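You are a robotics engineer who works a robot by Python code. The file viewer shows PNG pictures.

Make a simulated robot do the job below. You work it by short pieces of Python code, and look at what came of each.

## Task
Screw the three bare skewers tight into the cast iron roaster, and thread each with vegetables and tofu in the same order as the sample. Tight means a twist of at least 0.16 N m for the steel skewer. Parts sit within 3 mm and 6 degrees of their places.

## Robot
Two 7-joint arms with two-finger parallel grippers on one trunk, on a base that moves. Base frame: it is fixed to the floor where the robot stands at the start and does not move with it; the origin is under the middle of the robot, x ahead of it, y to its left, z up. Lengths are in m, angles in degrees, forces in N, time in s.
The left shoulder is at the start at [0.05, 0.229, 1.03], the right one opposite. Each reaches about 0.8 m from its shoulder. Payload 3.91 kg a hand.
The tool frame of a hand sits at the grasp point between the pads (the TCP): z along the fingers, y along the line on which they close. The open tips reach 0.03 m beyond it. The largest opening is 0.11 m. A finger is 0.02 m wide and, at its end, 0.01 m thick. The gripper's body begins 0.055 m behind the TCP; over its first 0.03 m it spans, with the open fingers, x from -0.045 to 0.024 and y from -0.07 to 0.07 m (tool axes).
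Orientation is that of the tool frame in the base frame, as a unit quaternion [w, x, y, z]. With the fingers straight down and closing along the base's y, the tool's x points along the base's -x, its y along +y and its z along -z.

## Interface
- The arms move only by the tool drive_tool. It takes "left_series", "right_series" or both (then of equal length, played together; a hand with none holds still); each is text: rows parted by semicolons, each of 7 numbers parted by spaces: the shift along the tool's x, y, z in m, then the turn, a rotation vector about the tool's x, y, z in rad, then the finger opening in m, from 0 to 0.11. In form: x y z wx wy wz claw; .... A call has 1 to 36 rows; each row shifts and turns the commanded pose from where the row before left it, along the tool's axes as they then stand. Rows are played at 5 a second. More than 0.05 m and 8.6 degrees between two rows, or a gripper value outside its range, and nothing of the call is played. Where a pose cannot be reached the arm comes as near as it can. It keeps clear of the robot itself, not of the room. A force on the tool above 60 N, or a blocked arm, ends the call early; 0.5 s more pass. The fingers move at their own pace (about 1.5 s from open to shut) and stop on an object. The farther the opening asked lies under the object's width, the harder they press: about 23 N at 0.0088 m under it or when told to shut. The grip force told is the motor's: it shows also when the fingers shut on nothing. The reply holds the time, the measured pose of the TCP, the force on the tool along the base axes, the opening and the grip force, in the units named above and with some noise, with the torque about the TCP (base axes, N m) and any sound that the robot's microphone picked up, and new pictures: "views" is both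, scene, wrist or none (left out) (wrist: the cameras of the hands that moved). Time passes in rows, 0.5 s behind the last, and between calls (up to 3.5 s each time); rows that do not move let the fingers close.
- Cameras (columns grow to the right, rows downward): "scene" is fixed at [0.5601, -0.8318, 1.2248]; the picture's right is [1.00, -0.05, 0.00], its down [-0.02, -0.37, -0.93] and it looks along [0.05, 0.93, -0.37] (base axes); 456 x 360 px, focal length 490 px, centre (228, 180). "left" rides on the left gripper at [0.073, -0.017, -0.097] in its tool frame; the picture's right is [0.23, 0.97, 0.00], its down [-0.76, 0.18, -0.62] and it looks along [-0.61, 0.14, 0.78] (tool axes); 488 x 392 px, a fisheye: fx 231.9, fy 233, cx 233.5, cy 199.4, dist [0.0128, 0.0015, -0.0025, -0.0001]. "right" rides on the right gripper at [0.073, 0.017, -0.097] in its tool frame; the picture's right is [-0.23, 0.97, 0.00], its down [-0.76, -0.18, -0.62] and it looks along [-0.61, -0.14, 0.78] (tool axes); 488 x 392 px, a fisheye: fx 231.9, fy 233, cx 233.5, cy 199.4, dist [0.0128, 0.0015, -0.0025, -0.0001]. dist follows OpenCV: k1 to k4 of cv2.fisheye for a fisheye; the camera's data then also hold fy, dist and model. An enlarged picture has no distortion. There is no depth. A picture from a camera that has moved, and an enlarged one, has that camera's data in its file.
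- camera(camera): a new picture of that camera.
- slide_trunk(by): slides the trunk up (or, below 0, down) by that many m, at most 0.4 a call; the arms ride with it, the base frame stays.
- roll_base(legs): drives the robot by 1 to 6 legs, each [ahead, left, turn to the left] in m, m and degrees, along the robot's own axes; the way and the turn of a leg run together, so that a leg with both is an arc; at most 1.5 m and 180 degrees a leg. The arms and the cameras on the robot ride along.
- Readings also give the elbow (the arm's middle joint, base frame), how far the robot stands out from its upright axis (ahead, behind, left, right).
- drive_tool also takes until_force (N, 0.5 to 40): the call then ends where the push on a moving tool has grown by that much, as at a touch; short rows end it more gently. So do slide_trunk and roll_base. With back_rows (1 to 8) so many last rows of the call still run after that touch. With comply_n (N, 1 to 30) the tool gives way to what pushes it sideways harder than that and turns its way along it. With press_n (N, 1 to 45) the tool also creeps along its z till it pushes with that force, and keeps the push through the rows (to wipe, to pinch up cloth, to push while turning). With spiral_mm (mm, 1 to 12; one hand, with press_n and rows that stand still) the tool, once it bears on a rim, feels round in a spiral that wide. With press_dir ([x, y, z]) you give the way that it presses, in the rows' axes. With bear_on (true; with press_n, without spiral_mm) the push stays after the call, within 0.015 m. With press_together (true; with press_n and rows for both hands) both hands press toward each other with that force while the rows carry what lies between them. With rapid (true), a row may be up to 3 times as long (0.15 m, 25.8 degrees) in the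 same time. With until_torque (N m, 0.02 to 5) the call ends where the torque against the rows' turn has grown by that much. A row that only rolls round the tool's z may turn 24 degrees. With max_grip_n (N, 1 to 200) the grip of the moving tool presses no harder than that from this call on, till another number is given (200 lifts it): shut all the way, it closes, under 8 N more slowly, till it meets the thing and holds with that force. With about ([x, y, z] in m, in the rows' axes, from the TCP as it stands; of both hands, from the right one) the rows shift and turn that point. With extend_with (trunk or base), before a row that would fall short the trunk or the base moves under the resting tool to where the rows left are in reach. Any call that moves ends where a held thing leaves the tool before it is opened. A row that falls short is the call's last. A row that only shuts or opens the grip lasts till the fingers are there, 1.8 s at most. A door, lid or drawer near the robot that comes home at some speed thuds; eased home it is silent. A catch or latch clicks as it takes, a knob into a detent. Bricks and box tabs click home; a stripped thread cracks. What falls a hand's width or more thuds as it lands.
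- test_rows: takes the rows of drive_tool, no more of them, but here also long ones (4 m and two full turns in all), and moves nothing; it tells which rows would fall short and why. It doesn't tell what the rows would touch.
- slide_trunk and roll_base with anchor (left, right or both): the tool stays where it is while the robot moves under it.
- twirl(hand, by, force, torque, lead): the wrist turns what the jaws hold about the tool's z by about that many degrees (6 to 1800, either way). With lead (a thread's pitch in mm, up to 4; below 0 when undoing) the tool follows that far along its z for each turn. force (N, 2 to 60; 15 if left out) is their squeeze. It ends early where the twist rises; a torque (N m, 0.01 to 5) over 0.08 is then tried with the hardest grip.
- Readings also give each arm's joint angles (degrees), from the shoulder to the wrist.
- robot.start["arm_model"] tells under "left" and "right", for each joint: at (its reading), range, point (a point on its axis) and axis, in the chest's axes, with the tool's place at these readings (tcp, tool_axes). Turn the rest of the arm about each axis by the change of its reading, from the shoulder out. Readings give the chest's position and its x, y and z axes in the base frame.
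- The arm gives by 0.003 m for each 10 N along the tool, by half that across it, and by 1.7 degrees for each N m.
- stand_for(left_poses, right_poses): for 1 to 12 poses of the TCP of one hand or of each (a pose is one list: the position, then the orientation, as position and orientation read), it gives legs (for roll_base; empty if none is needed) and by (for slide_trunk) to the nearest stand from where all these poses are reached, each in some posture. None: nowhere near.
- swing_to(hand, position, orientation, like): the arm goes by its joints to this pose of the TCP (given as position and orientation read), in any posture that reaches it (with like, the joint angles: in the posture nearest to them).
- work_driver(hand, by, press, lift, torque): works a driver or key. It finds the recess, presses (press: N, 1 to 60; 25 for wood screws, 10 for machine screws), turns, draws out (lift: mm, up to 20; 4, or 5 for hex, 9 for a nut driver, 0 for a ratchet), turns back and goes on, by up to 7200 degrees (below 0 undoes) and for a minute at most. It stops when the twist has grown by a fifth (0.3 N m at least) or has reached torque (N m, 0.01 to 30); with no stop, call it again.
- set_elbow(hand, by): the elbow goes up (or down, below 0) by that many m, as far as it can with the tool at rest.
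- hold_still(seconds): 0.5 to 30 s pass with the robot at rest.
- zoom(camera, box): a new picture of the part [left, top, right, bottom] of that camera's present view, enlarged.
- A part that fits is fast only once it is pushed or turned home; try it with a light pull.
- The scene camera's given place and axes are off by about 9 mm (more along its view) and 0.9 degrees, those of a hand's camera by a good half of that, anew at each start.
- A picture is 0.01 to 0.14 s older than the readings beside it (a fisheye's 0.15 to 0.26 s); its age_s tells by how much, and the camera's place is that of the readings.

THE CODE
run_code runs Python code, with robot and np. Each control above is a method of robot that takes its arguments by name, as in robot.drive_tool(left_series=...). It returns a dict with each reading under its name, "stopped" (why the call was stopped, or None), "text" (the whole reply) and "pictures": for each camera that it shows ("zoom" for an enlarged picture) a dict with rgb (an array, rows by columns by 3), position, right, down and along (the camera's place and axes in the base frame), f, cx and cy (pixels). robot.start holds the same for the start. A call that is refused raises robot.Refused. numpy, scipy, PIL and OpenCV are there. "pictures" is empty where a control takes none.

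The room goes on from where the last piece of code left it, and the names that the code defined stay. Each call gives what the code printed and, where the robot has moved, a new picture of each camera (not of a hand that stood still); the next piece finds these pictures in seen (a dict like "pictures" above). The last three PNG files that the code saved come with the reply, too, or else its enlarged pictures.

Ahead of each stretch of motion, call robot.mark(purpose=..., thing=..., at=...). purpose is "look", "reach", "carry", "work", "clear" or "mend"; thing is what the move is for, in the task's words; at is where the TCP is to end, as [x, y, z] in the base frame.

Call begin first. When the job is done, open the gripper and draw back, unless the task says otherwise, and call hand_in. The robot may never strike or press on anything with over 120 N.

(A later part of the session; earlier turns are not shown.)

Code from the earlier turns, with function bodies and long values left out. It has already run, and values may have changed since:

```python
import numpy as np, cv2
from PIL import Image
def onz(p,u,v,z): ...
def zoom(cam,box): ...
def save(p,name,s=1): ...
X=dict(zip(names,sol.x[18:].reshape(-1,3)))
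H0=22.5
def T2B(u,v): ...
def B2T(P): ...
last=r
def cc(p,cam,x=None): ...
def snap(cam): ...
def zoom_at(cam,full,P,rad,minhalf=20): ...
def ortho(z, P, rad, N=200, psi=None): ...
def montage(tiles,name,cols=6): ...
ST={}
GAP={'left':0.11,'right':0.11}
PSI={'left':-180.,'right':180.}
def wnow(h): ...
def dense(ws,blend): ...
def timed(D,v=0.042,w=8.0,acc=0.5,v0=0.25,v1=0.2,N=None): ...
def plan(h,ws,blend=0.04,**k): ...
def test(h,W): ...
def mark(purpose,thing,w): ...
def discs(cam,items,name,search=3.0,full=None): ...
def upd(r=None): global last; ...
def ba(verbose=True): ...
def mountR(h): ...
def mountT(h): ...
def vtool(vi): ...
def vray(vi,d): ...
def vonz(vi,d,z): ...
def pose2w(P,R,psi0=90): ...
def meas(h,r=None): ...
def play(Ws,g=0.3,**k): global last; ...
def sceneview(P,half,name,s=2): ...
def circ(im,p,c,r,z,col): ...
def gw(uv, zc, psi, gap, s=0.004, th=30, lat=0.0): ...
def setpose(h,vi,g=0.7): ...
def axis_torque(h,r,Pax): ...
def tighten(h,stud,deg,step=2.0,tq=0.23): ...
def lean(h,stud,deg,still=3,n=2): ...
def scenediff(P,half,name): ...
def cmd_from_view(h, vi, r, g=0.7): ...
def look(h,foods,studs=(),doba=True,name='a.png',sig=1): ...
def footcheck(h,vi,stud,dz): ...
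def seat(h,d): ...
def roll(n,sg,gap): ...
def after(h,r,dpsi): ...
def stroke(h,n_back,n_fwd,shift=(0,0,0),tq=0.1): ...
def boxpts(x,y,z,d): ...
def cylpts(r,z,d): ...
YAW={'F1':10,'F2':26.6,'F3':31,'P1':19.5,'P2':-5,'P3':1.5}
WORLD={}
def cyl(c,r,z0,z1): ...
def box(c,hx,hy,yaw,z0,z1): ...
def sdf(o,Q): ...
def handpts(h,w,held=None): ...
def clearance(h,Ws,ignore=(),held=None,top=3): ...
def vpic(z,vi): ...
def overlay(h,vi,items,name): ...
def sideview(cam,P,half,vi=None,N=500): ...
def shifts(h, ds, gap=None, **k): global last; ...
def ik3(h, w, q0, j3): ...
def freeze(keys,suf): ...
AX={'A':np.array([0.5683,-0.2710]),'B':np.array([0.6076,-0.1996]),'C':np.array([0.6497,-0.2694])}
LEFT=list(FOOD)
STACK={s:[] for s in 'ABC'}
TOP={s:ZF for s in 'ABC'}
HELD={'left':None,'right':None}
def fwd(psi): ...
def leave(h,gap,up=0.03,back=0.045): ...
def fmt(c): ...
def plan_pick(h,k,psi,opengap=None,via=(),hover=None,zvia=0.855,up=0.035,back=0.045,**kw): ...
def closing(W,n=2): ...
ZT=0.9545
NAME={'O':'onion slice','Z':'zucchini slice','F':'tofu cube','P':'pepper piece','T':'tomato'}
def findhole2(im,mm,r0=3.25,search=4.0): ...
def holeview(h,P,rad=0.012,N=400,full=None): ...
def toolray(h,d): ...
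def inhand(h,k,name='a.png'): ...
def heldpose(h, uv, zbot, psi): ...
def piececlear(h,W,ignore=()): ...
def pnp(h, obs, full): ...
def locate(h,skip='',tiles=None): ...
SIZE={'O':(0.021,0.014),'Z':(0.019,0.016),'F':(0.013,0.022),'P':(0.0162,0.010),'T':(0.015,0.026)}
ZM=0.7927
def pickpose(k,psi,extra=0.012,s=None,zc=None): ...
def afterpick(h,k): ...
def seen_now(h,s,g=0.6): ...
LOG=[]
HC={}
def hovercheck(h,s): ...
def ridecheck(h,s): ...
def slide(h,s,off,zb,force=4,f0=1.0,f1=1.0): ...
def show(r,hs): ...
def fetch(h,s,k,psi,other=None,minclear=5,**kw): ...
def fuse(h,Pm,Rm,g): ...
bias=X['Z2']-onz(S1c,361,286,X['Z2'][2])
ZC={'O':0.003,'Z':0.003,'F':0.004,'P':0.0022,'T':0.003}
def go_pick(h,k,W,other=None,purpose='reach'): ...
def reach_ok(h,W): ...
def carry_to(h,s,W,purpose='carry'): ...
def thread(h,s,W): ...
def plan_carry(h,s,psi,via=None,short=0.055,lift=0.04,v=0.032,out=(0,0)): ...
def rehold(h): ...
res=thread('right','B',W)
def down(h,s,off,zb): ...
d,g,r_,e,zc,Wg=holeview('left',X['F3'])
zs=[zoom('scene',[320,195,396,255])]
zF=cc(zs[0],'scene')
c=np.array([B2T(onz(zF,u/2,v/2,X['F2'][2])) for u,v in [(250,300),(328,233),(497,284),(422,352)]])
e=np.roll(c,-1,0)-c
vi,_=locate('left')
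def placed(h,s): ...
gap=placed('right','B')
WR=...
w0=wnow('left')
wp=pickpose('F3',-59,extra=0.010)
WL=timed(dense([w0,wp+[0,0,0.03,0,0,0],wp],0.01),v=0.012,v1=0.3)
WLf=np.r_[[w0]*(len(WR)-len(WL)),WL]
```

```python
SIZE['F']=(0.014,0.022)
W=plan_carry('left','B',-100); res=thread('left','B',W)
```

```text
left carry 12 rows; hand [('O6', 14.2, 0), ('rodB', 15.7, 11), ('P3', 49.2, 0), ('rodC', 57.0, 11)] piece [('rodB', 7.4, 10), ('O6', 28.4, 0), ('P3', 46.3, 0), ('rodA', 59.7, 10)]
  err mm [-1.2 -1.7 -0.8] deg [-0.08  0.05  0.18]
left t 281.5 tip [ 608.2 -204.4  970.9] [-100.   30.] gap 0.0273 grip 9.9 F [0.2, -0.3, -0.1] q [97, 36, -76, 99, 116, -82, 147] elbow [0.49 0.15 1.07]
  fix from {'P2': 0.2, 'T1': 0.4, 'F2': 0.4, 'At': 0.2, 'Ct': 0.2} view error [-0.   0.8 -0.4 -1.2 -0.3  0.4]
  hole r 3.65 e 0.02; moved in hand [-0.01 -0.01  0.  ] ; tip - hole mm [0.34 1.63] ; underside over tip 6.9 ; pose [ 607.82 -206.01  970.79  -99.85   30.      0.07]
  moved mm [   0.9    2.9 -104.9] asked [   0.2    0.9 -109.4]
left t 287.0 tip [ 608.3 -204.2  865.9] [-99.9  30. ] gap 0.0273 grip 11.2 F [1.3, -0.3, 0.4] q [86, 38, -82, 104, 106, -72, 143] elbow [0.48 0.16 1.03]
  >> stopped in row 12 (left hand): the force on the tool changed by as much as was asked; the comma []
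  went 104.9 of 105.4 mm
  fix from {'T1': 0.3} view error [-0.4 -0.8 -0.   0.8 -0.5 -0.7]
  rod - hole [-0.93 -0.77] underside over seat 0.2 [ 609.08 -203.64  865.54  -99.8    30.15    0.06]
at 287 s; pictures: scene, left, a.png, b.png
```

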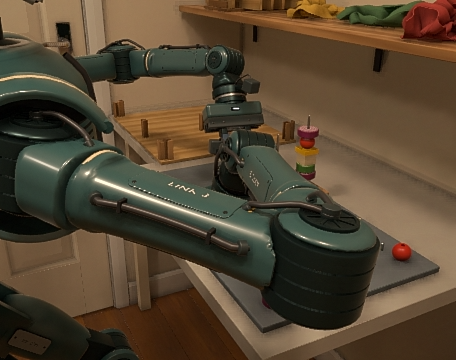

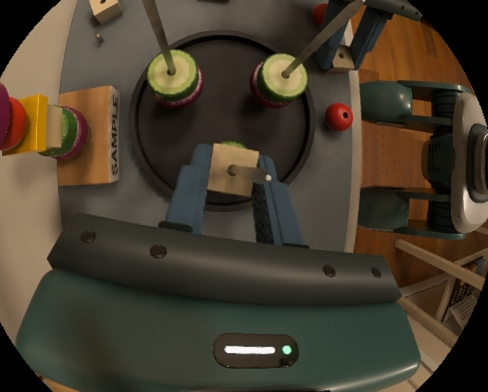

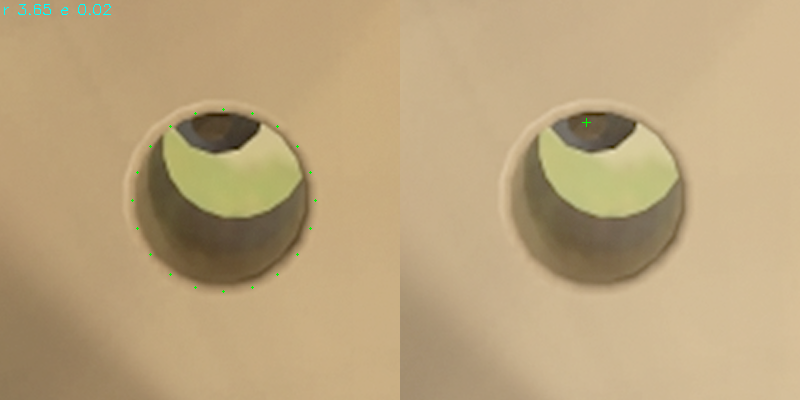

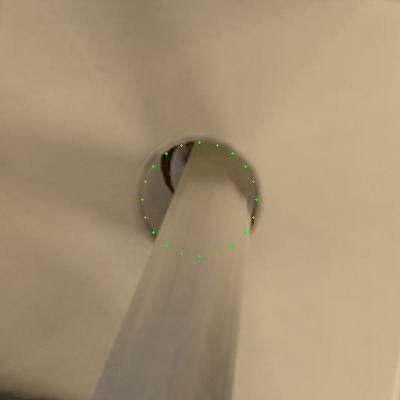

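```python
def carry_to(h,s,W,purpose='carry',other=None):
    k=HELD[h]['k']; cl=clearance(h,W[1:],held=k,top=1)[0]; pc=piececlear(h,W[2:-4]); reach_ok(h,W)
    assert cl[1]>6,cl
    assert pc[0][1]>6,pc
    Ws={h:W}
    if other is not None: o='left' if h=='right' else 'right'; reach_ok(o,other); Ws[o]=other
    mark(purpose,NAME[k[0]],W[-1]); r=play(Ws,g=0.0)
    assert not r['stopped'] and 'out of reach' not in r['text'] and abs(r[h+'_finger_gap']-2*SIZE[k[0]][0])<0.004,'carry'
    return hovercheck(h,s)
def down(h,s,off,zb):
    k=HELD[h]['k']; r,dz=slide(h,s,off,zb,force=5.5,f0=0.7,f1=0.35)
    o2,zb2,g=ridecheck(h,s); save(g,'b.png'); LOG.append((h,s,k,off*1000,o2*1000,(zb2-TOP[s])*1000))
    return zb2-TOP[s],o2,zb2
def thread(h,s,W,other=None):
    off,zb=carry_to(h,s,W,other=other); assert np.linalg.norm(off)<0.003 and HC['ok'],'look first'
    return down(h,s,off,zb)
gap=placed('left','B')
WL=plan_pick('left','P3',-88.5,opengap=gap,hover=0.86,up=0.025,back=0.05)
assert clearance('left',WL[1:],ignore=('F3',),top=1)[0][1]>8
W=plan_carry('right','A',85,short=0.05); res=thread('right','A',W,other=WL)
```

```text
left P3 8 rows; clearance [('F3', 3.6, 0), ('rodB', 15.1, 0), ('Z2', 17.7, 0), ('O5', 33.1, 0), ('shelf', 42.0, 6)]
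right carry 10 rows; hand [('rodA', 15.5, 9), ('rim', 26.4, 0), ('T2', 30.8, 0), ('T1', 37.0, 0)] piece [('rodA', 7.4, 8), ('T2', 25.5, 0), ('T1', 34.0, 0), ('rim', 37.9, 0)]
  err mm [-2.5 -0.4  1.8] deg [ 0.11  0.21 -0.09]
  err mm [-1.  -0.2  2.5] deg [-0.08  0.13  0.08]
right t 289.5 tip [ 569.1 -265.1  969.9] [85. 30.] gap 0.0275 grip 10.4 F [-0.1, 0.4, -0.9] q [101, 40, -77, 113, -69, 75, -9] elbow [ 0.47 -0.65  1.08]
left t 289.5 tip [729.7 -76.5 860. ] [-88.5  30. ] gap 0.0432 grip 0.2 F [0.2, 0.3, -0.8] q [87, 43, -80, 77, 111, -79, 125] elbow [0.47 0.19 1.02]
  fix from {'P3': 0.6, 'F2': 0.1, 'Bt': 0.2, 'Ct': 0.5} view error [ 0.7 -0.5 -0.3  0.2  0.  -1.4]
  hole r 3.48 e 0.09; moved in hand [0.02 0.16 0.  ] ; tip - hole mm [ 1.56 -0.29] ; underside over tip 8.5 ; pose [ 567.53 -264.93  971.48   84.99   30.19   -0.17]
Traceback (most recent call last):
  File "code91", line 21, in <module>
    W=plan_carry('right','A',85,short=0.05); res=thread('right','A',W,other=WL)
                                                 ~~~~~~^^^^^^^^^^^^^^^^^^^^^^^^
  File "code91", line 16, in thread
    off,zb=carry_to(h,s,W,other=other); assert np.linalg.norm(off)<0.003 and HC['ok'],'look first'
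                                               ^^^^^^^^^^^^^^^^^^^^^^^^^^^^^^^^^^^^^^
AssertionError: look first
at 290 s; pictures: scene, right, left, b.png, a.png
```

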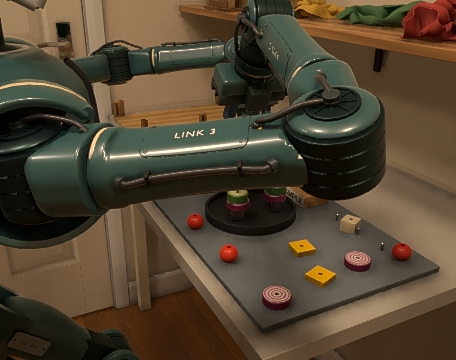

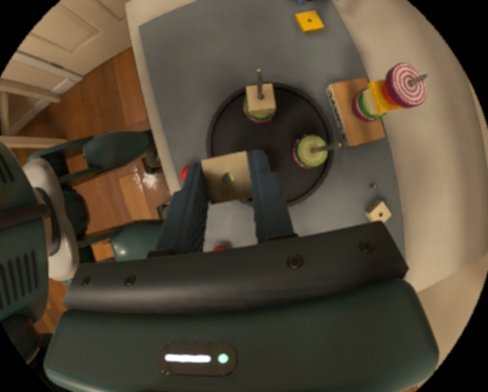

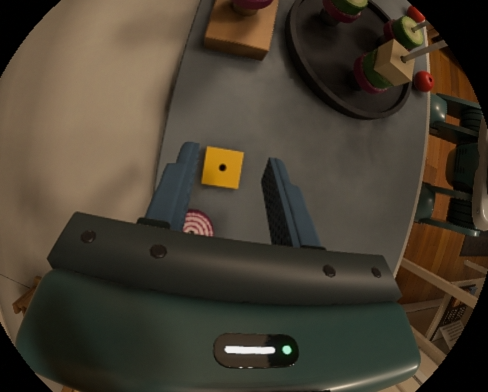

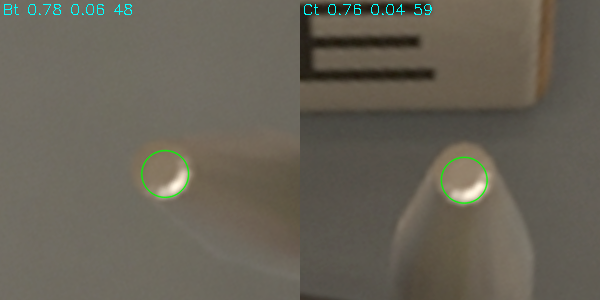

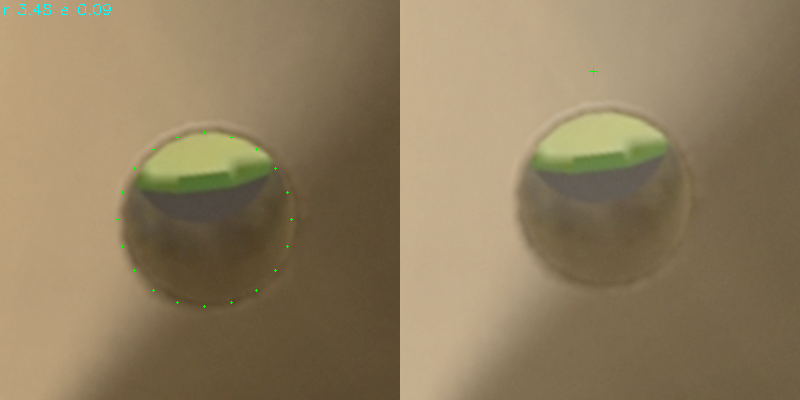

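```python
off,zb=hovercheck('right','A'); res=down('right','A',off,zb)
for zc,s_ in [(0.004,0.004),(0.008,-0.002),(0.010,-0.002),(0.0145,0.002)]:
    print(zc,s_,fmt(clearance('right',pickpose('F2',27,s=s_,zc=zc),ignore=('F2',),top=2)))
print(fmt(clearance('right',pickpose('F2',117),ignore=('F2',),top=3)))
print(ik3('right',pickpose('F2',117),[82,29,-83,72,-76,69,-47],-83))
```

```text
fix from {'P3': 0.6, 'F2': 0.1, 'Bt': 0.2, 'Ct': 0.5} view error [ 0.7 -0.5 -0.3  0.1  0.  -1.4]
  hole r 3.47 e 0.09; moved in hand [0.02 0.17 0.  ] ; tip - hole mm [ 1.55 -0.31] ; underside over tip 8.5 ; pose [ 567.54 -264.91  971.48   84.99   30.18   -0.17]
  moved mm [   1.6    0.  -105.6] asked [   0.6   -0.1 -111. ]
right t 294.8 tip [ 568.6 -265.   865.7] [85.  30.1] gap 0.0275 grip 10.6 F [0.2, -0.4, 1.0] q [90, 42, -85, 118, -83, 64, -10] elbow [ 0.47 -0.66  1.03]
  >> stopped in row 12 (right hand): the force on the tool changed by as much as was asked; the comm []
  went 105.6 of 107.0 mm
  fix from {'T1': 0.2, 'Ct': 0.1} view error [0.9 0.3 0.1 0.1 0.8 0.4]
  rod - hole [-0.5  -0.01] underside over seat 0.8 [ 569.62 -265.03  865.29   85.07   30.23   -0.06]
0.004 0.004 [('pin1', 0.0, 0), ('pin0', 6.3, 0)]
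0.008 -0.002 [('pin1', 3.1, 0), ('pin0', 5.0, 0)]
0.01 -0.002 [('pin1', 4.2, 0), ('pin0', 6.3, 0)]
0.0145 0.002 [('pin1', 3.0, 0), ('pin0', 11.4, 0)]
[('pin1', 11.6, 0), ('pin0', 20.7, 0), ('shelf', 37.2, 0)]
([83, 26, -83, 53, -67, 90, -91], np.float64(0.0), np.float64(1.0))
at 295 s; pictures: scene, right, a.png, b.png
```

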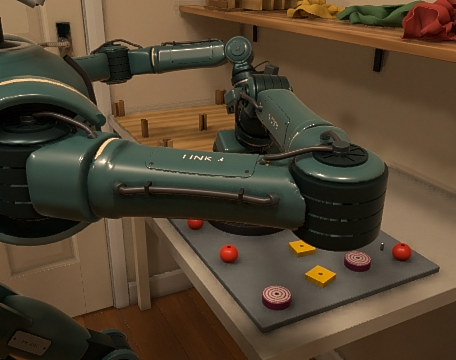

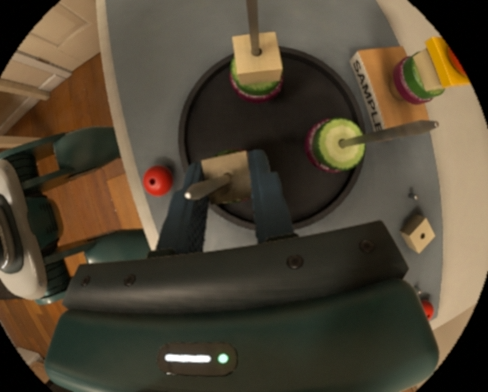

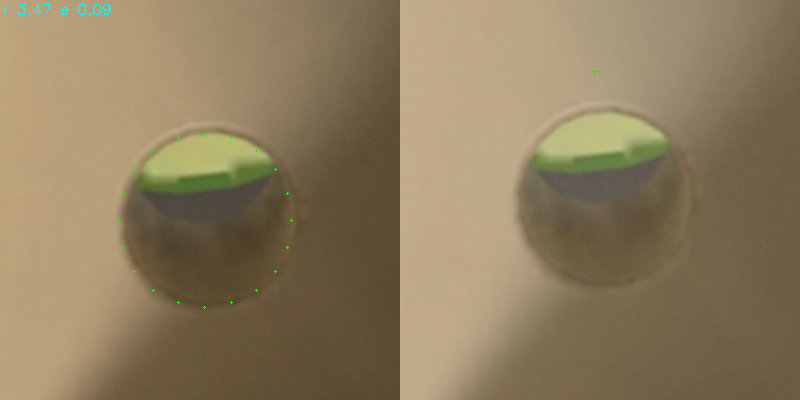

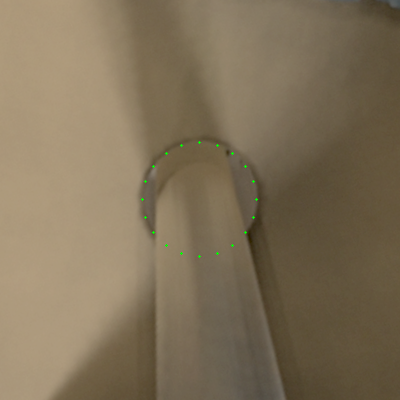

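```python
def hovercheck(h,s):
    vi,full=locate(h,skip=s); P,R=vtool(vi); H=HELD[h]; Ph=P+R@H['H']
    d,g,r_,e,zc,Wg=holeview(h,Ph,rad=0.008,full=full); Pn=vonz(vi,d,Ph[2])
    zv=vpic(zoom_at(h,full,Ph,0.008),vi); tip=np.r_[T2B(*AX[s]),ZT]; o=zv['position']; q=o+(tip-o)*(Ph[2]-o[2])/(tip[2]-o[2]); dq=B2T(q-Pn)
    im,_=ortho(zv,Pn,0.008,400); g2=np.clip((im/255.)**0.55*255,0,255).astype(np.uint8); cv2.drawMarker(g2,(int(199.5-dq[1]*25000),int(199.5-dq[0]*25000)),(0,255,0),0,8,1)
    montage([g,g2],'a.png',2); off=(AX[s]-B2T(Pn)[:2]); zb=Ph[2]-SIZE[H['k'][0]][1]
    HC['ok']=3.1<r_<3.85 and e<0.13 and np.linalg.norm(Pn-Ph)<0.0005 and zb-ZT>0.003
    print('  hole r %.2f e %.2f; moved in hand'%(r_,e),(B2T(Pn-Ph)*1000).round(2),'; tip - hole mm',(off*1000).round(2),'; underside over tip %.1f'%((zb-ZT)*1000),'; pose',pose2w(P,R,PSI[h]).round(2))
    fuse(h,P,R,0.5); return off,zb
gap=placed('right','A')
W=plan_pick('right','F2',117,opengap=gap,up=0.015,back=0.055,via=[[0.62,-0.365,0.868,98,30,0.04],[0.70,-0.372,0.832,114,30,0.04]],zvia=0.829)
print(fmt(clearance('right',W,ignore=[k for k in WORLD if k!='shelf']))); test('right',W); print((W[:,:4]*[1000,1000,1000,1]).round(0))
```

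```text
right F2 10 rows; clearance [('F1', 5.1, 0), ('F2', 5.9, 8), ('pin1', 11.6, 8), ('rodA', 16.6, 0), ('Z1', 16.9, 0)]
[('shelf', 16.9, 7)]
every row is in reach
[[ 569. -265.  864.   85.]
 [ 568. -278.  877.   85.]
 [ 569. -314.  878.   86.]
 [ 593. -343.  874.   92.]
 [ 624. -362.  865.   99.]
 [ 659. -368.  851.  106.]
 [ 694. -372.  836.  112.]
 [ 726. -375.  829.  116.]
 [ 739. -377.  813.  117.]
 [ 740. -377.  802.  117.]]
at 295 s; pictures: scene
```

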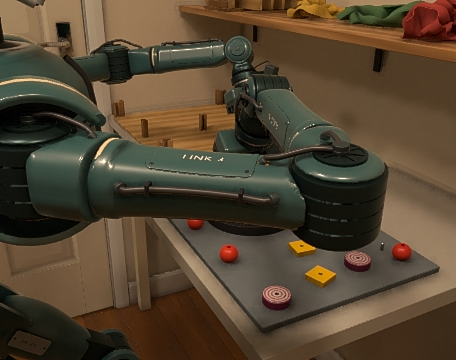

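```python
wp=pickpose('F2',117); wu=wp.copy(); wu[2]=0.833
wa,ws=leave('right',gap,0.015,0.055)
W1=timed(dense([wa]+ws+[[0.62,-0.365,0.868,98,30,0.04],[0.70,-0.372,0.838,114,30,0.04],wu],[0.008,0.03,0.03,0.03]),v=0.036,v1=0.25)
W=np.r_[[wa],W1,[wp+[0,0,z,0,0,0] for z in (0.022,0.009,0.002,0)]]
Wd=np.array([W[i]+(W[i+1]-W[i])*t for i in range(1,len(W)-1) for t in (0,0.25,0.5,0.75)])
print(len(W),fmt(clearance('right',Wd,top=5))); reach_ok('right',W)
assert clearance('right',Wd,ignore=('F1',),top=1)[0][1]>4.5
r=go_pick('right','F2',W); afterpick('right','F2')
w0=wnow('right'); wh=heldpose('right',AX['C'],ZT+0.018,88)
W=plan_carry('right','C',88,lift=0.022,via=[[0.69,-0.365,0.85,104,30,0],[0.66,-0.325,wh[2],90,30,0]]); test('right',W)
```

```text
14 [('F1', 4.7, 1), ('F2', 5.9, 38), ('shelf', 7.6, 32), ('pin1', 11.7, 47), ('Z1', 16.1, 0)]
  err mm [-0.4  0.1  2.2] deg [-0.17  0.01 -0.02]
right t 299.2 tip [ 739.8 -377.3  802.4] [117.  30.] gap 0.0273 grip 10.9 F [0.4, -1.2, -0.4] q [82, 26, -81, 53, -69, 91, -91] elbow [ 0.51 -0.59  0.99]
  fix from {'O1': 0.4, 'P1': 0.2, 'P2': 0.6} view error [-0.5 -0.4 -0.1  0.8  0.2 -0.1]
  seen - tracked [-0.3  0.5  1. ] [-0.1   0.03 -0.01]
hole in tool [ 1.25 -0.35 17.59] r 3.67 e 0.03 shift from its place [-0.1 -0.1  0. ]
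right carry 11 rows; hand [('pin1', 14.6, 0), ('rodC', 17.1, 10), ('shelf', 17.5, 1), ('pin0', 24.0, 0)] piece [('rodC', 7.4, 9), ('pin1', 18.2, 0), ('pin0', 25.8, 0), ('rim', 54.6, 1)]
every row is in reach
at 299 s; pictures: scene, right, c.png
```

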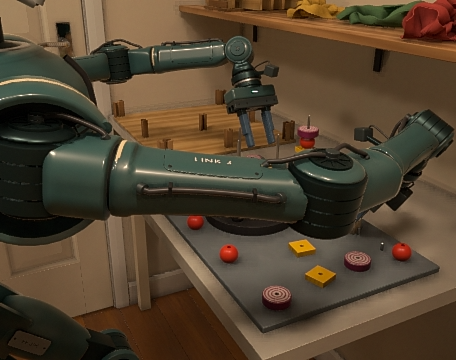

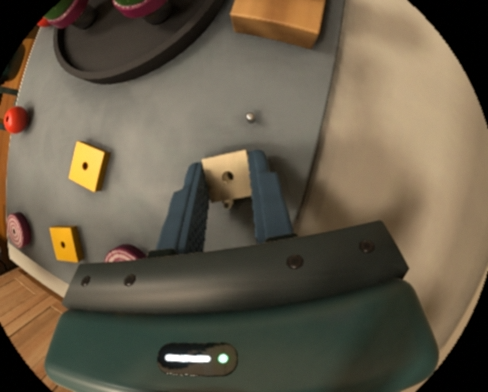

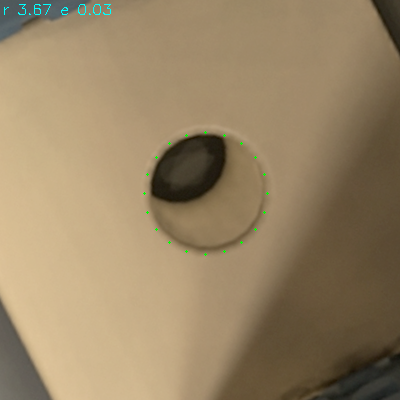

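```python
res=thread('right','C',W)
```

```text
err mm [-0.8 -1.3 -0.6] deg [ 0.26 -0.18  0.06]
right t 301.9 tip [ 650.2 -264.3  972.1] [88. 30.] gap 0.0272 grip 10.3 F [-0.6, -1.0, 0.0] q [99, 33, -79, 93, -68, 78, -26] elbow [ 0.49 -0.62  1.08]
  fix from {'P3': 0.4, 'T1': 0.3, 'At': 0.3, 'Bt': 0.7} view error [-0.4 -0.9 -1.2  1.5 -0.5 -1.2]
  hole r 3.15 e 0.09; moved in hand [1.91 0.55 0.  ] ; tip - hole mm [-1.17 -0.39] ; underside over tip 7.0 ; pose [ 649.53 -264.4   972.18   88.12   30.28    0.24]
Traceback (most recent call last):
  File "code95", line 2, in <module>
    res=thread('right','C',W)
  File "code91", line 16, in thread
    off,zb=carry_to(h,s,W,other=other); assert np.linalg.norm(off)<0.003 and HC['ok'],'look first'
                                               ^^^^^^^^^^^^^^^^^^^^^^^^^^^^^^^^^^^^^^
AssertionError: look first
at 302 s; pictures: scene, right, b.png, a.png
```

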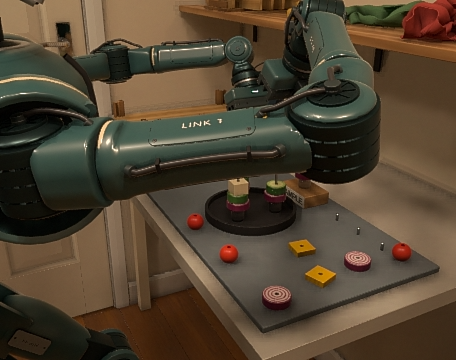

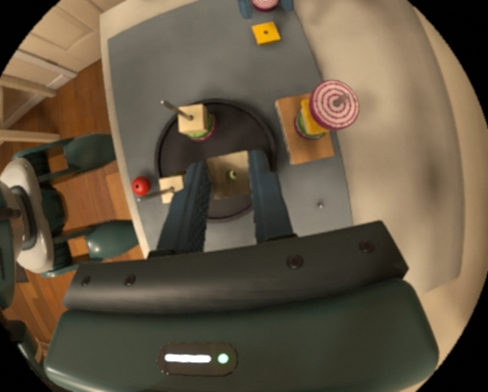

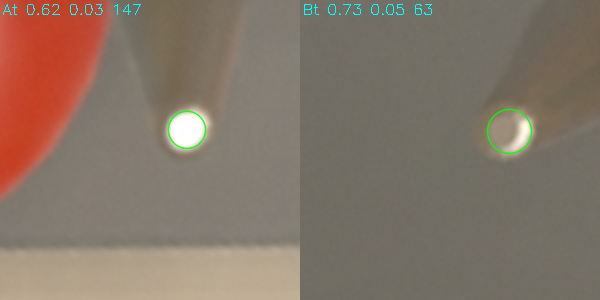

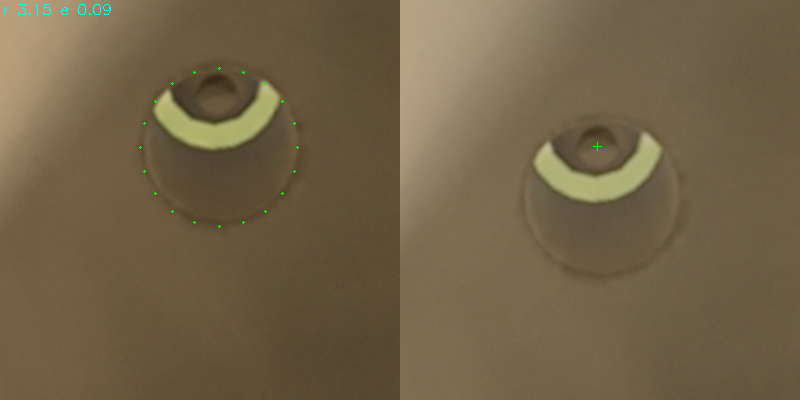

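```python
h='right'; vi,full=locate(h,skip='C'); P,R=vtool(vi); H=HELD[h]; Ph=P+R@H['H']
d,g,r_,e,zc,Wg=holeview(h,Ph,rad=0.008,full=full); o,dd=toolray(h,d); Hn=o+dd*(H['H'][1]-o[1])/dd[1]
print('was',(H['H']*1000).round(1),'now',(Hn*1000).round(1),'world shift',(B2T(R@(Hn-H['H']))*1000).round(1))
Pn=P+R@Hn; print('hole',(B2T(Pn)*1000).round(1),'rod',AX['C']*1000,'underside over tip',round((Pn[2]-0.022-ZT)*1000,1),'pad corner z',round((P+R@[-0.01,0,0.03])[2]*1000,1))
zv=vpic(zoom_at(h,full,Pn,0.025),vi); im,_=ortho(zv,Pn,0.025,700); im=np.clip((im/255.)**0.6*255,0,255).astype(np.uint8)
for x in (-14,14): im[::5,int(349.5+x*14)]=(0,255,0); im[int(349.5+x*14),::5]=(0,255,0)
save(im,'a.png'); print(last['text'][-420:])
im=sideview('left',np.r_[T2B(*AX['C']),0.955],0.04); 
if im is not None: save(im,'b.png')
```

```text
fix from {'P3': 0.3, 'T1': 0.3, 'At': 0.3, 'Bt': 0.7} view error [-0.4 -0.9 -1.2  1.5 -0.5 -1.2]
was [ 1.3 -0.4 17.6] now [-5.7 -0.4 30.1] world shift [  0.1   0.3 -14.3]
hole [ 649.  -269.3  969.2] rod [ 649.7 -269.4] underside over tip -7.3 pad corner z 967.1

right_joint angles: [99.2, 33.0, -79.4, 93.3, -68.2, 77.6, -25.8]
right_elbow: [0.6928, -0.3876, 1.0814]
right joints allow a turn about the tool's z of: [240.0, -150.0]
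trunk travel left (down, up): [-0.253, 0.25]
robot x, y, heading: [0.2548, -0.1567, 22.4]
stands out: [0.607, 0.295, 0.491, 0.447]
chest position: [0.2541, -0.1542, 1.0338]
chest axes: [[0.9246, 0.3809, 0.0], [-0.3809, 0.9246, 0.0], [0.0, 0.0, 1.0]]
at 302 s; pictures: b.png, a.png
```

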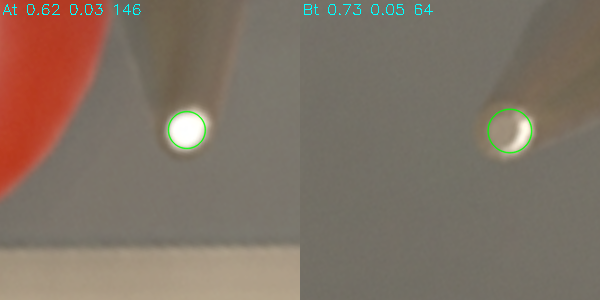

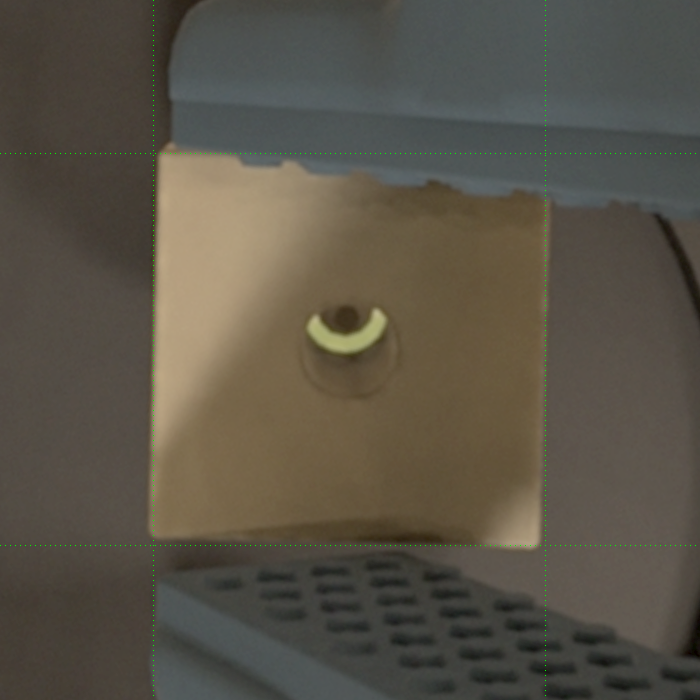

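```python
H['H']=Hn; off=AX['C']-B2T(Pn)[:2]; zb=Pn[2]-0.022
res=down('right','C',off,zb)
```

```text
moved mm [ -0.1   0.  -92.4] asked [  0.3  -0.  -95.2]
right t 306.8 tip [ 650.  -264.4  879.7] [88.  30.1] gap 0.0272 grip 10.7 F [-0.6, -1.3, 0.0] q [91, 35, -85, 98, -75, 68, -28] elbow [ 0.49 -0.63  1.04]
  >> stopped in row 11 (right hand): the force on the tool changed by as much as was asked; the comm []
  went 92.4 of 91.2 mm
  fix from {'T1': 0.4, 'At': 0.8, 'Bt': 0.5} view error [ 0.9 -0.1 -0.7  1.3 -0.4  0.1]
  rod - hole [-0.92 -0.32] underside over seat -0.3 [ 651.11 -264.2   880.71   88.2    30.51    0.24]
at 307 s; pictures: scene, right, b.png
```

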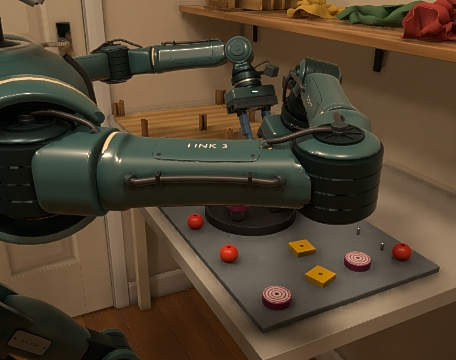

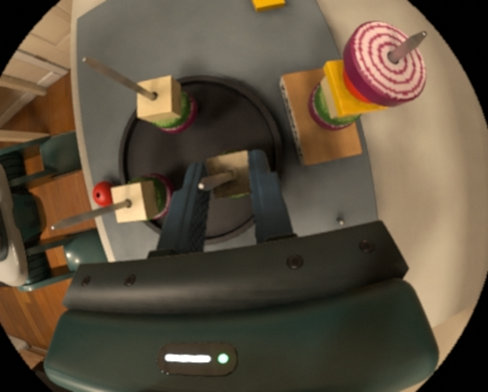

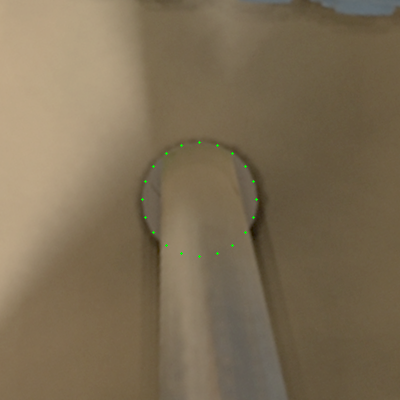

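```python
HOLD={'left':0.0,'right':0.0}
def holdgap(k): return 2*SIZE[k[0]][0]-0.0075 if k[0]=='T' else 0.0
def closing(W,n=2,g=0.0): w=W[-1].copy(); w[5]=g; return np.r_[W,[w]*n]
def go_pick(h,k,W,other=None,purpose='reach'):
    HOLD[h]=holdgap(k); Ws={h:closing(np.r_[W,W[-1:]],g=HOLD[h])}
    if other is not None:
        o='left' if h=='right' else 'right'; n=len(other)-(len(W)+1)
        if n>0: Ws[h]=closing(np.r_[W,[W[-1]]*(n+1)],g=HOLD[h])
        Ws[o]=other
    mark(purpose,NAME[k[0]],W[-1]); r=play(Ws,max_grip_n=200)
    g=r[h+'_finger_gap']; assert abs(g-2*SIZE[k[0]][0])<0.0045 and r[h+'_finger_force']>6 and not r['stopped'],'grip?'
    return r
ZC['P']=0.0025; SIZE['P']=(0.0165,0.010)
vi,_=locate('left'); print((B2T(vtool(vi)[0]-ST['left']['P'])*1000).round(1)); fuse('left',*vtool(vi),0.8)
zv=vpic(zoom_at('left',snap('left'),X['P3'],0.03),vi); im,_=ortho(zv,X['P3'],0.025,500,psi=H0+1.5)
for x in (-16.5,16.5): im[::5,int(249.5+x*10)]=(0,255,0); im[int(249.5+x*10),::5]=(0,255,0)
save(im,'a.png')
gap=placed('right','C')
WR=plan_pick('right','P2',85,opengap=gap,up=0.01,back=0.05,zvia=0.84); reach_ok('right',WR)
w0=wnow('left'); wp=pickpose('P3',-88.5); wp[5]=w0[5]; WL=timed(dense([w0,wp+[0,0,0.03,0,0,0],wp],0.01),v=0.012,v1=0.3); print(len(WL),fmt(clearance('left',WL))); reach_ok('left',WL)
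```

```text
fix from {'T1': 0.1} view error [-0.   0.2  0.2 -0.4 -0.3  0.3]
[-0.   0.1  3. ]
right P2 8 rows; clearance [('P2', 5.9, 6), ('F2', 9.4, 0), ('rodC', 16.2, 0), ('Z3', 30.4, 0), ('rodA', 33.6, 0)]
7 [('P3', 4.9, 6), ('O6', 28.5, 6), ('shelf', 42.0, 0)]
at 307 s; pictures: scene, a.png
```

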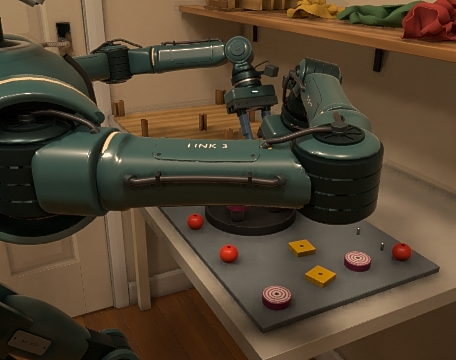

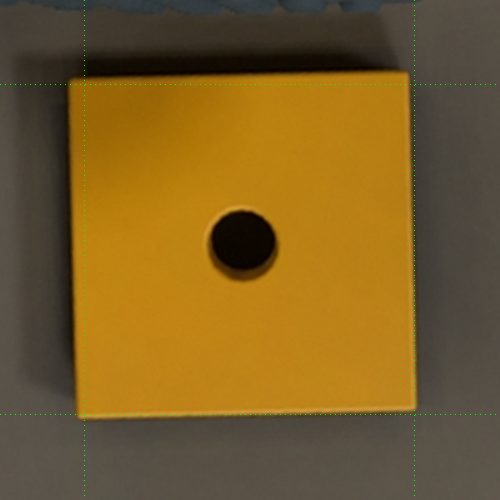

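```python
SIZE['P']=(0.017,0.010); YAW['P3']=3
wp=pickpose('P3',-87); wp[5]=w0[5]; wp[:2]+=[0.0004,0.0004]; WL=timed(dense([w0,wp+[0,0,0.03,0,0,0],wp],0.01),v=0.012,v1=0.3)
WLf=np.r_[[w0]*(len(WR)-len(WL)),WL]
mark('reach',NAME['P'],WR[-1]); r=play({'right':closing(np.r_[WR,WR[-1:]]),'left':closing(np.r_[WLf,WLf[-1:]])},max_grip_n=200)
LEFT.remove('P2'); afterpick('left','P3'); a1=zoom('left',[170,120,290,240])['rgb']; afterpick('right','P2'); montage([a1,zoom('right',[170,120,290,240])['rgb']],'a.png',2)
```

```text
err mm [-1.4 -1.4  2.5] deg [-0.19 -0.16 -0.17]
  err mm [-0.7 -0.5 -1.6] deg [-0.27  0.23  0.  ]
right t 309.6 tip [ 621.7 -400.6  800.9] [85. 30.] gap 0.0331 grip 23.6 F [0.6, -0.5, -0.1] q [81, 59, -87, 108, -77, 64, -40] elbow [ 0.4  -0.73  1.01]
left t 309.6 tip [730.  -76.3 799.7] [-87.  30.] gap 0.0336 grip 23.3 F [-0.3, 0.0, 0.3] q [79, 43, -81, 77, 107, -72, 123] elbow [0.47 0.18 0.99]
  fix from {} view error [0. 0. 0. 0. 0. 0.]
  seen - tracked [ 0.9 -0.3 -1.1] [-0.24  0.2   0.  ]
hole in tool [-2.33  1.35 24.58] r 3.64 e 0.03 shift from its place [0.5 0.1 0. ]
  fix from {'T1': 0.1, 'T2': 0.1} view error [ 0.2 -0.5 -0.1  0.6  0.   0.4]
  seen - tracked [-0.6 -0.9  1.9] [-0.13 -0.14 -0.17]
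hole in tool [-2.73 -0.18 28.13] r 3.58 e 0.07 shift from its place [-0.5  0.3  0. ]
at 310 s; pictures: scene, right, left, c.png, a.png
```

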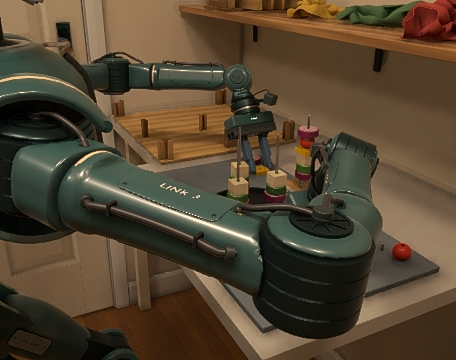

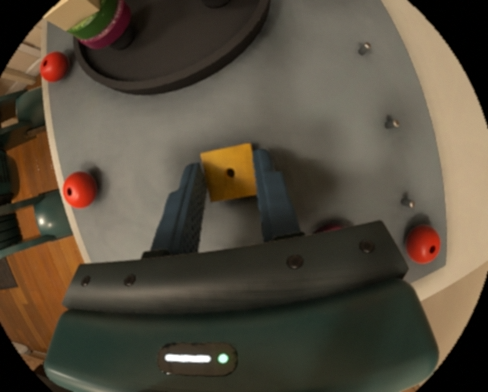

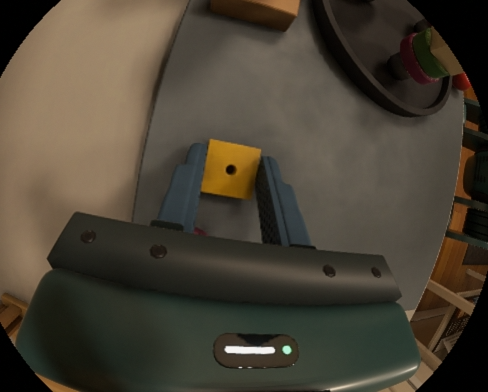

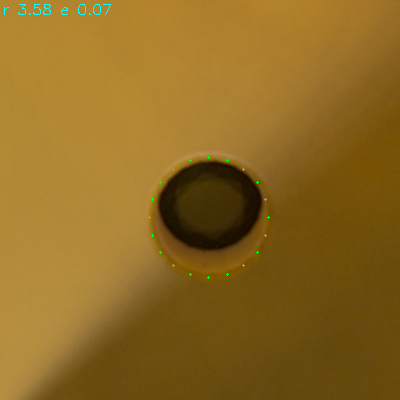

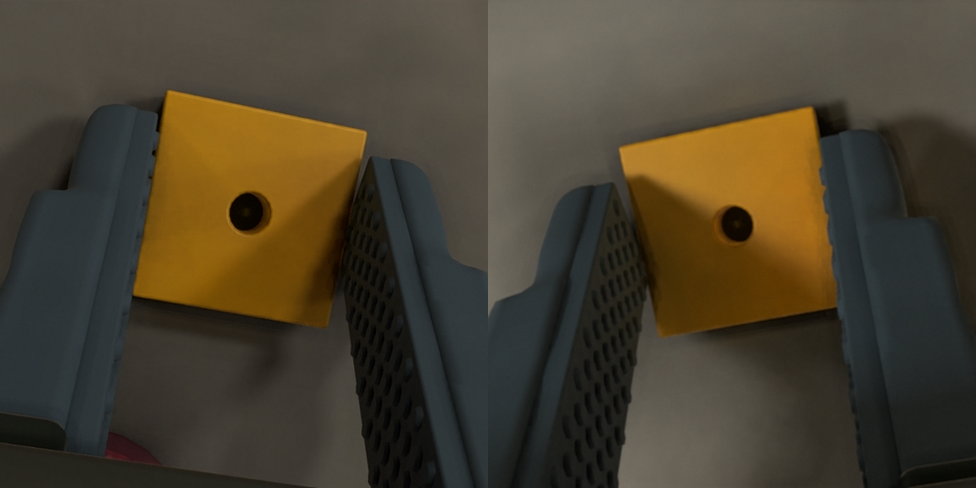

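```python
def placed(h,s):
    k=HELD[h]['k']; r_,hh=SIZE[k[0]]; yaw=YAW[k]+wnow(h)[3]-HELD[h]['psi'] if k in YAW else 0
    WORLD[k]=box(AX[s],r_,r_,yaw,TOP[s],TOP[s]+hh) if k in YAW else cyl(AX[s],r_,TOP[s],TOP[s]+hh); TOP[s]+=hh; STACK[s].append(k); HELD[h]=None; GAP[h]=2*r_
    return 2*r_+0.011
_pc=plan_carry
def plan_carry(h,s,psi,**k):
    W=_pc(h,s,psi,**k); W[:,5]=HOLD[h]; return W
def slide(h,s,off,zb,force=4,f0=1.0,f1=1.0):
    H=HELD[h]; D=zb-TOP[s]; z0=ST[h]['P'][2]; d=np.r_[off,0]
    zs=[0.003]+list(np.arange(0.008,D-0.006,0.015))+[D-0.003,D,D+0.002,D+0.004]
    zs=[z for i,z in enumerate(zs) if i==0 or z>max(zs[:i])]
    mark('carry',NAME[H['k'][0]],wnow(h)-[0,0,D,0,0,0])
    r=shifts(h,[d*np.interp(z,[0.012,0.10],[f0,f1])-[0,0,z] for z in zs],gap=HOLD[h],until_force=force); went=z0-ST[h]['P'][2]
    print('  went %.1f of %.1f mm'%(went*1000,D*1000)); return r,went-D
W=plan_carry('right','C',88); res=thread('right','C',W)
```

```text
right carry 11 rows; hand [('rodC', 19.2, 10), ('O3', 44.6, 0), ('rodA', 52.3, 10), ('P1', 53.5, 0)] piece [('rodC', 7.8, 9), ('P1', 47.2, 0), ('rim', 47.7, 0), ('sample', 54.2, 9)]
  err mm [0.5 0.8 0.9] deg [-0.2  -0.17 -0.21]
right t 312.4 tip [ 650.  -266.1  971.2] [88. 30.] gap 0.0331 grip 22.7 F [0.2, 0.1, 0.3] q [100, 33, -80, 93, -68, 78, -25] elbow [ 0.49 -0.62  1.08]
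  fix from {'T1': 0.3, 'At': 0.5, 'Bt': 0.1} view error [ 0.   0.5  0.  -0.2 -0.2 -0.2]
  hole r 3.55 e 0.11; moved in hand [0.4  0.04 0.  ] ; tip - hole mm [-1.18 -1.14] ; underside over tip 8.1 ; pose [ 650.79 -265.01  972.31   87.8    29.75    0.07]
  moved mm [ -1.8  -2.  -82.2] asked [ -0.5  -0.5 -88.6]
right t 316.8 tip [ 649.6 -266.4  889.6] [87.9 30. ] gap 0.0331 grip 22.6 F [-0.3, 0.3, 0.9] q [92, 35, -84, 98, -75, 69, -27] elbow [ 0.49 -0.63  1.05]
  >> stopped in row 10 (right hand): the force on the tool changed by as much as was asked; the comm []
  went 82.2 of 84.6 mm
  fix from {'T1': 0.2, 'At': 0.8, 'Bt': 0.7} view error [ 1.3 -0.8 -0.   1.8  1.1 -0.2]
  rod - hole [0.23 0.33] underside over seat 1.3 [ 649.78 -266.44  889.06   87.68   30.11    0.23]
at 317 s; pictures: scene, right, a.png, b.png
```

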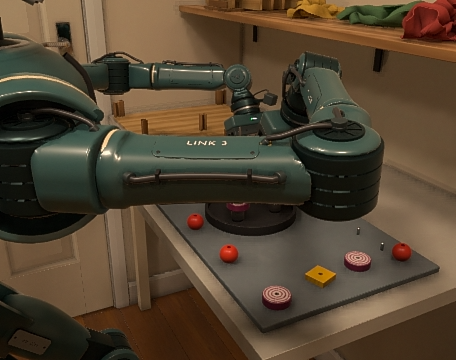

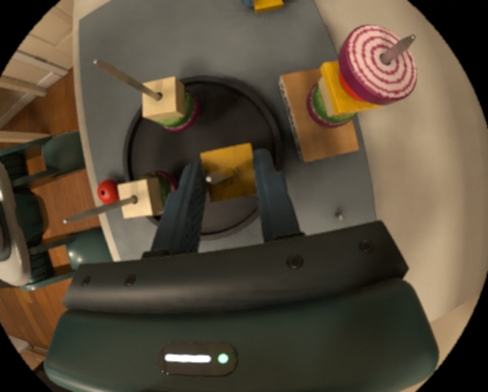

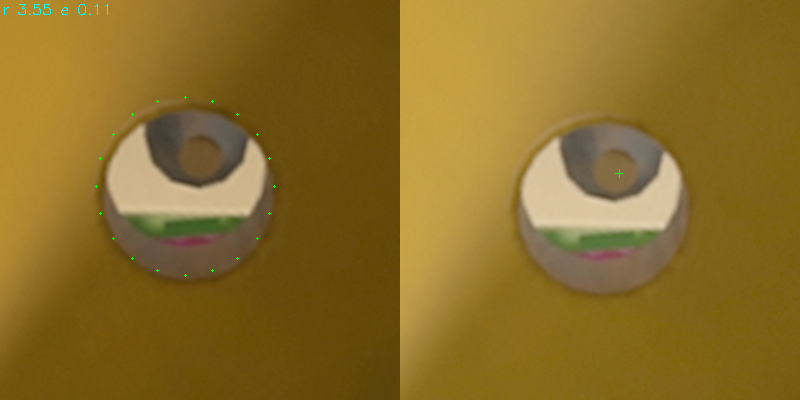

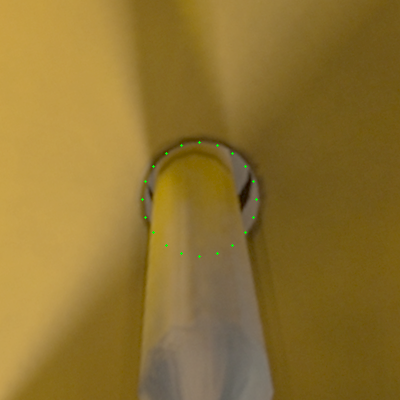

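```python
gap=placed('right','C')
WR=plan_pick('right','P1',109.5,opengap=gap,up=0.01,back=0.05,zvia=0.84)
assert clearance('right',WR[1:],ignore=('P1','P2'),top=1)[0][1]>8
WR=closing(np.r_[WR,WR[-1:]]); HOLD['right']=0.0
W=plan_carry('left','B',-100); n=len(WR)-len(W)
if n>0: W=np.r_[[np.r_[wnow('left')[:5],0]]*n,W]
off,zb=carry_to('left','B',W,other=WR); print('right gap',last['right_finger_gap'],last['right_finger_force'])
hv=np.array(Image.open('a.png')); afterpick('right','P1')
assert np.linalg.norm(off)<0.003 and HC['ok'],'look first'
res=down('left','B',off,zb)
```

```text
right P1 10 rows; clearance [('P1', 6.4, 8), ('P2', 9.6, 0), ('O3', 16.1, 8), ('rodC', 19.9, 0), ('F2', 20.1, 0)]
left carry 12 rows; hand [('rodB', 16.1, 11), ('O6', 32.9, 0), ('shelf', 51.0, 1), ('rodC', 54.5, 11)] piece [('rodB', 7.8, 10), ('O6', 30.6, 0), ('rodC', 55.5, 10), ('rodA', 55.5, 10)]
  err mm [ 0.3  0.1 -0. ] deg [-0.34  0.2   0.05]
  err mm [-0.4  1.3  1.7] deg [-0.14  0.04  0.31]
left t 319.6 tip [ 608.1 -204.5  968. ] [-100.   30.] gap 0.0335 grip 23.0 F [0.4, -1.0, -0.2] q [96, 36, -75, 99, 115, -82, 146] elbow [0.49 0.15 1.07]
right t 319.6 tip [ 599.5 -481.7  800.2] [109.5  30. ] gap 0.0334 grip 23.2 F [-0.3, -1.5, 0.7] q [78, 64, -83, 98, -66, 81, -78] elbow [ 0.38 -0.74  1.01]
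  fix from {'T1': 0.5, 'T2': 0.2, 'At': 0.5, 'Ct': 0.3} view error [ 0.6  0.2 -0.6 -0.5  1.1  0.3]
  hole r 3.63 e 0.03; moved in hand [ 0.08 -0.02  0.  ] ; tip - hole mm [-0.52  0.02] ; underside over tip 7.6 ; pose [ 608.52 -204.5   968.59  -99.96   30.27    0.34]
right gap 0.0334 23.2
  fix from {'O1': 0.2, 'O3': 0.1, 'T2': 0.5} view error [ 1.2  0.2  1.2 -1.2  1.4  0.3]
  seen - tracked [0.3 1.6 0.6] [-0.16 -0.06  0.32]
hole in tool [-4.11 -0.42 25.53] r 3.74 e 0.02 shift from its place [ 0.5 -0.   0. ]
  moved mm [ -2.    1.9 -83.6] asked [ -0.2   0.  -88.1]
left t 324.1 tip [ 607.7 -204.   884.6] [-100.    30.1] gap 0.0335 grip 23.2 F [-0.1, 0.1, 1.0] q [88, 38, -80, 103, 108, -74, 144] elbow [0.48 0.17 1.03]
  >> stopped in row 10 (left hand): the force on the tool changed by as much as was asked; the comma []
  went 83.6 of 84.1 mm
  fix from {'T1': 0.4, 'T2': 0.2, 'At': 0.7} view error [-1.2 -0.9 -0.9 -0.2  0.5  0.1]
  rod - hole [ 0.86 -1.  ] underside over seat 1.2 [ 607.24 -203.5   885.65  -99.88   30.22    0.28]
at 324 s; pictures: scene, right, left, a.png, c.png, b.png
```

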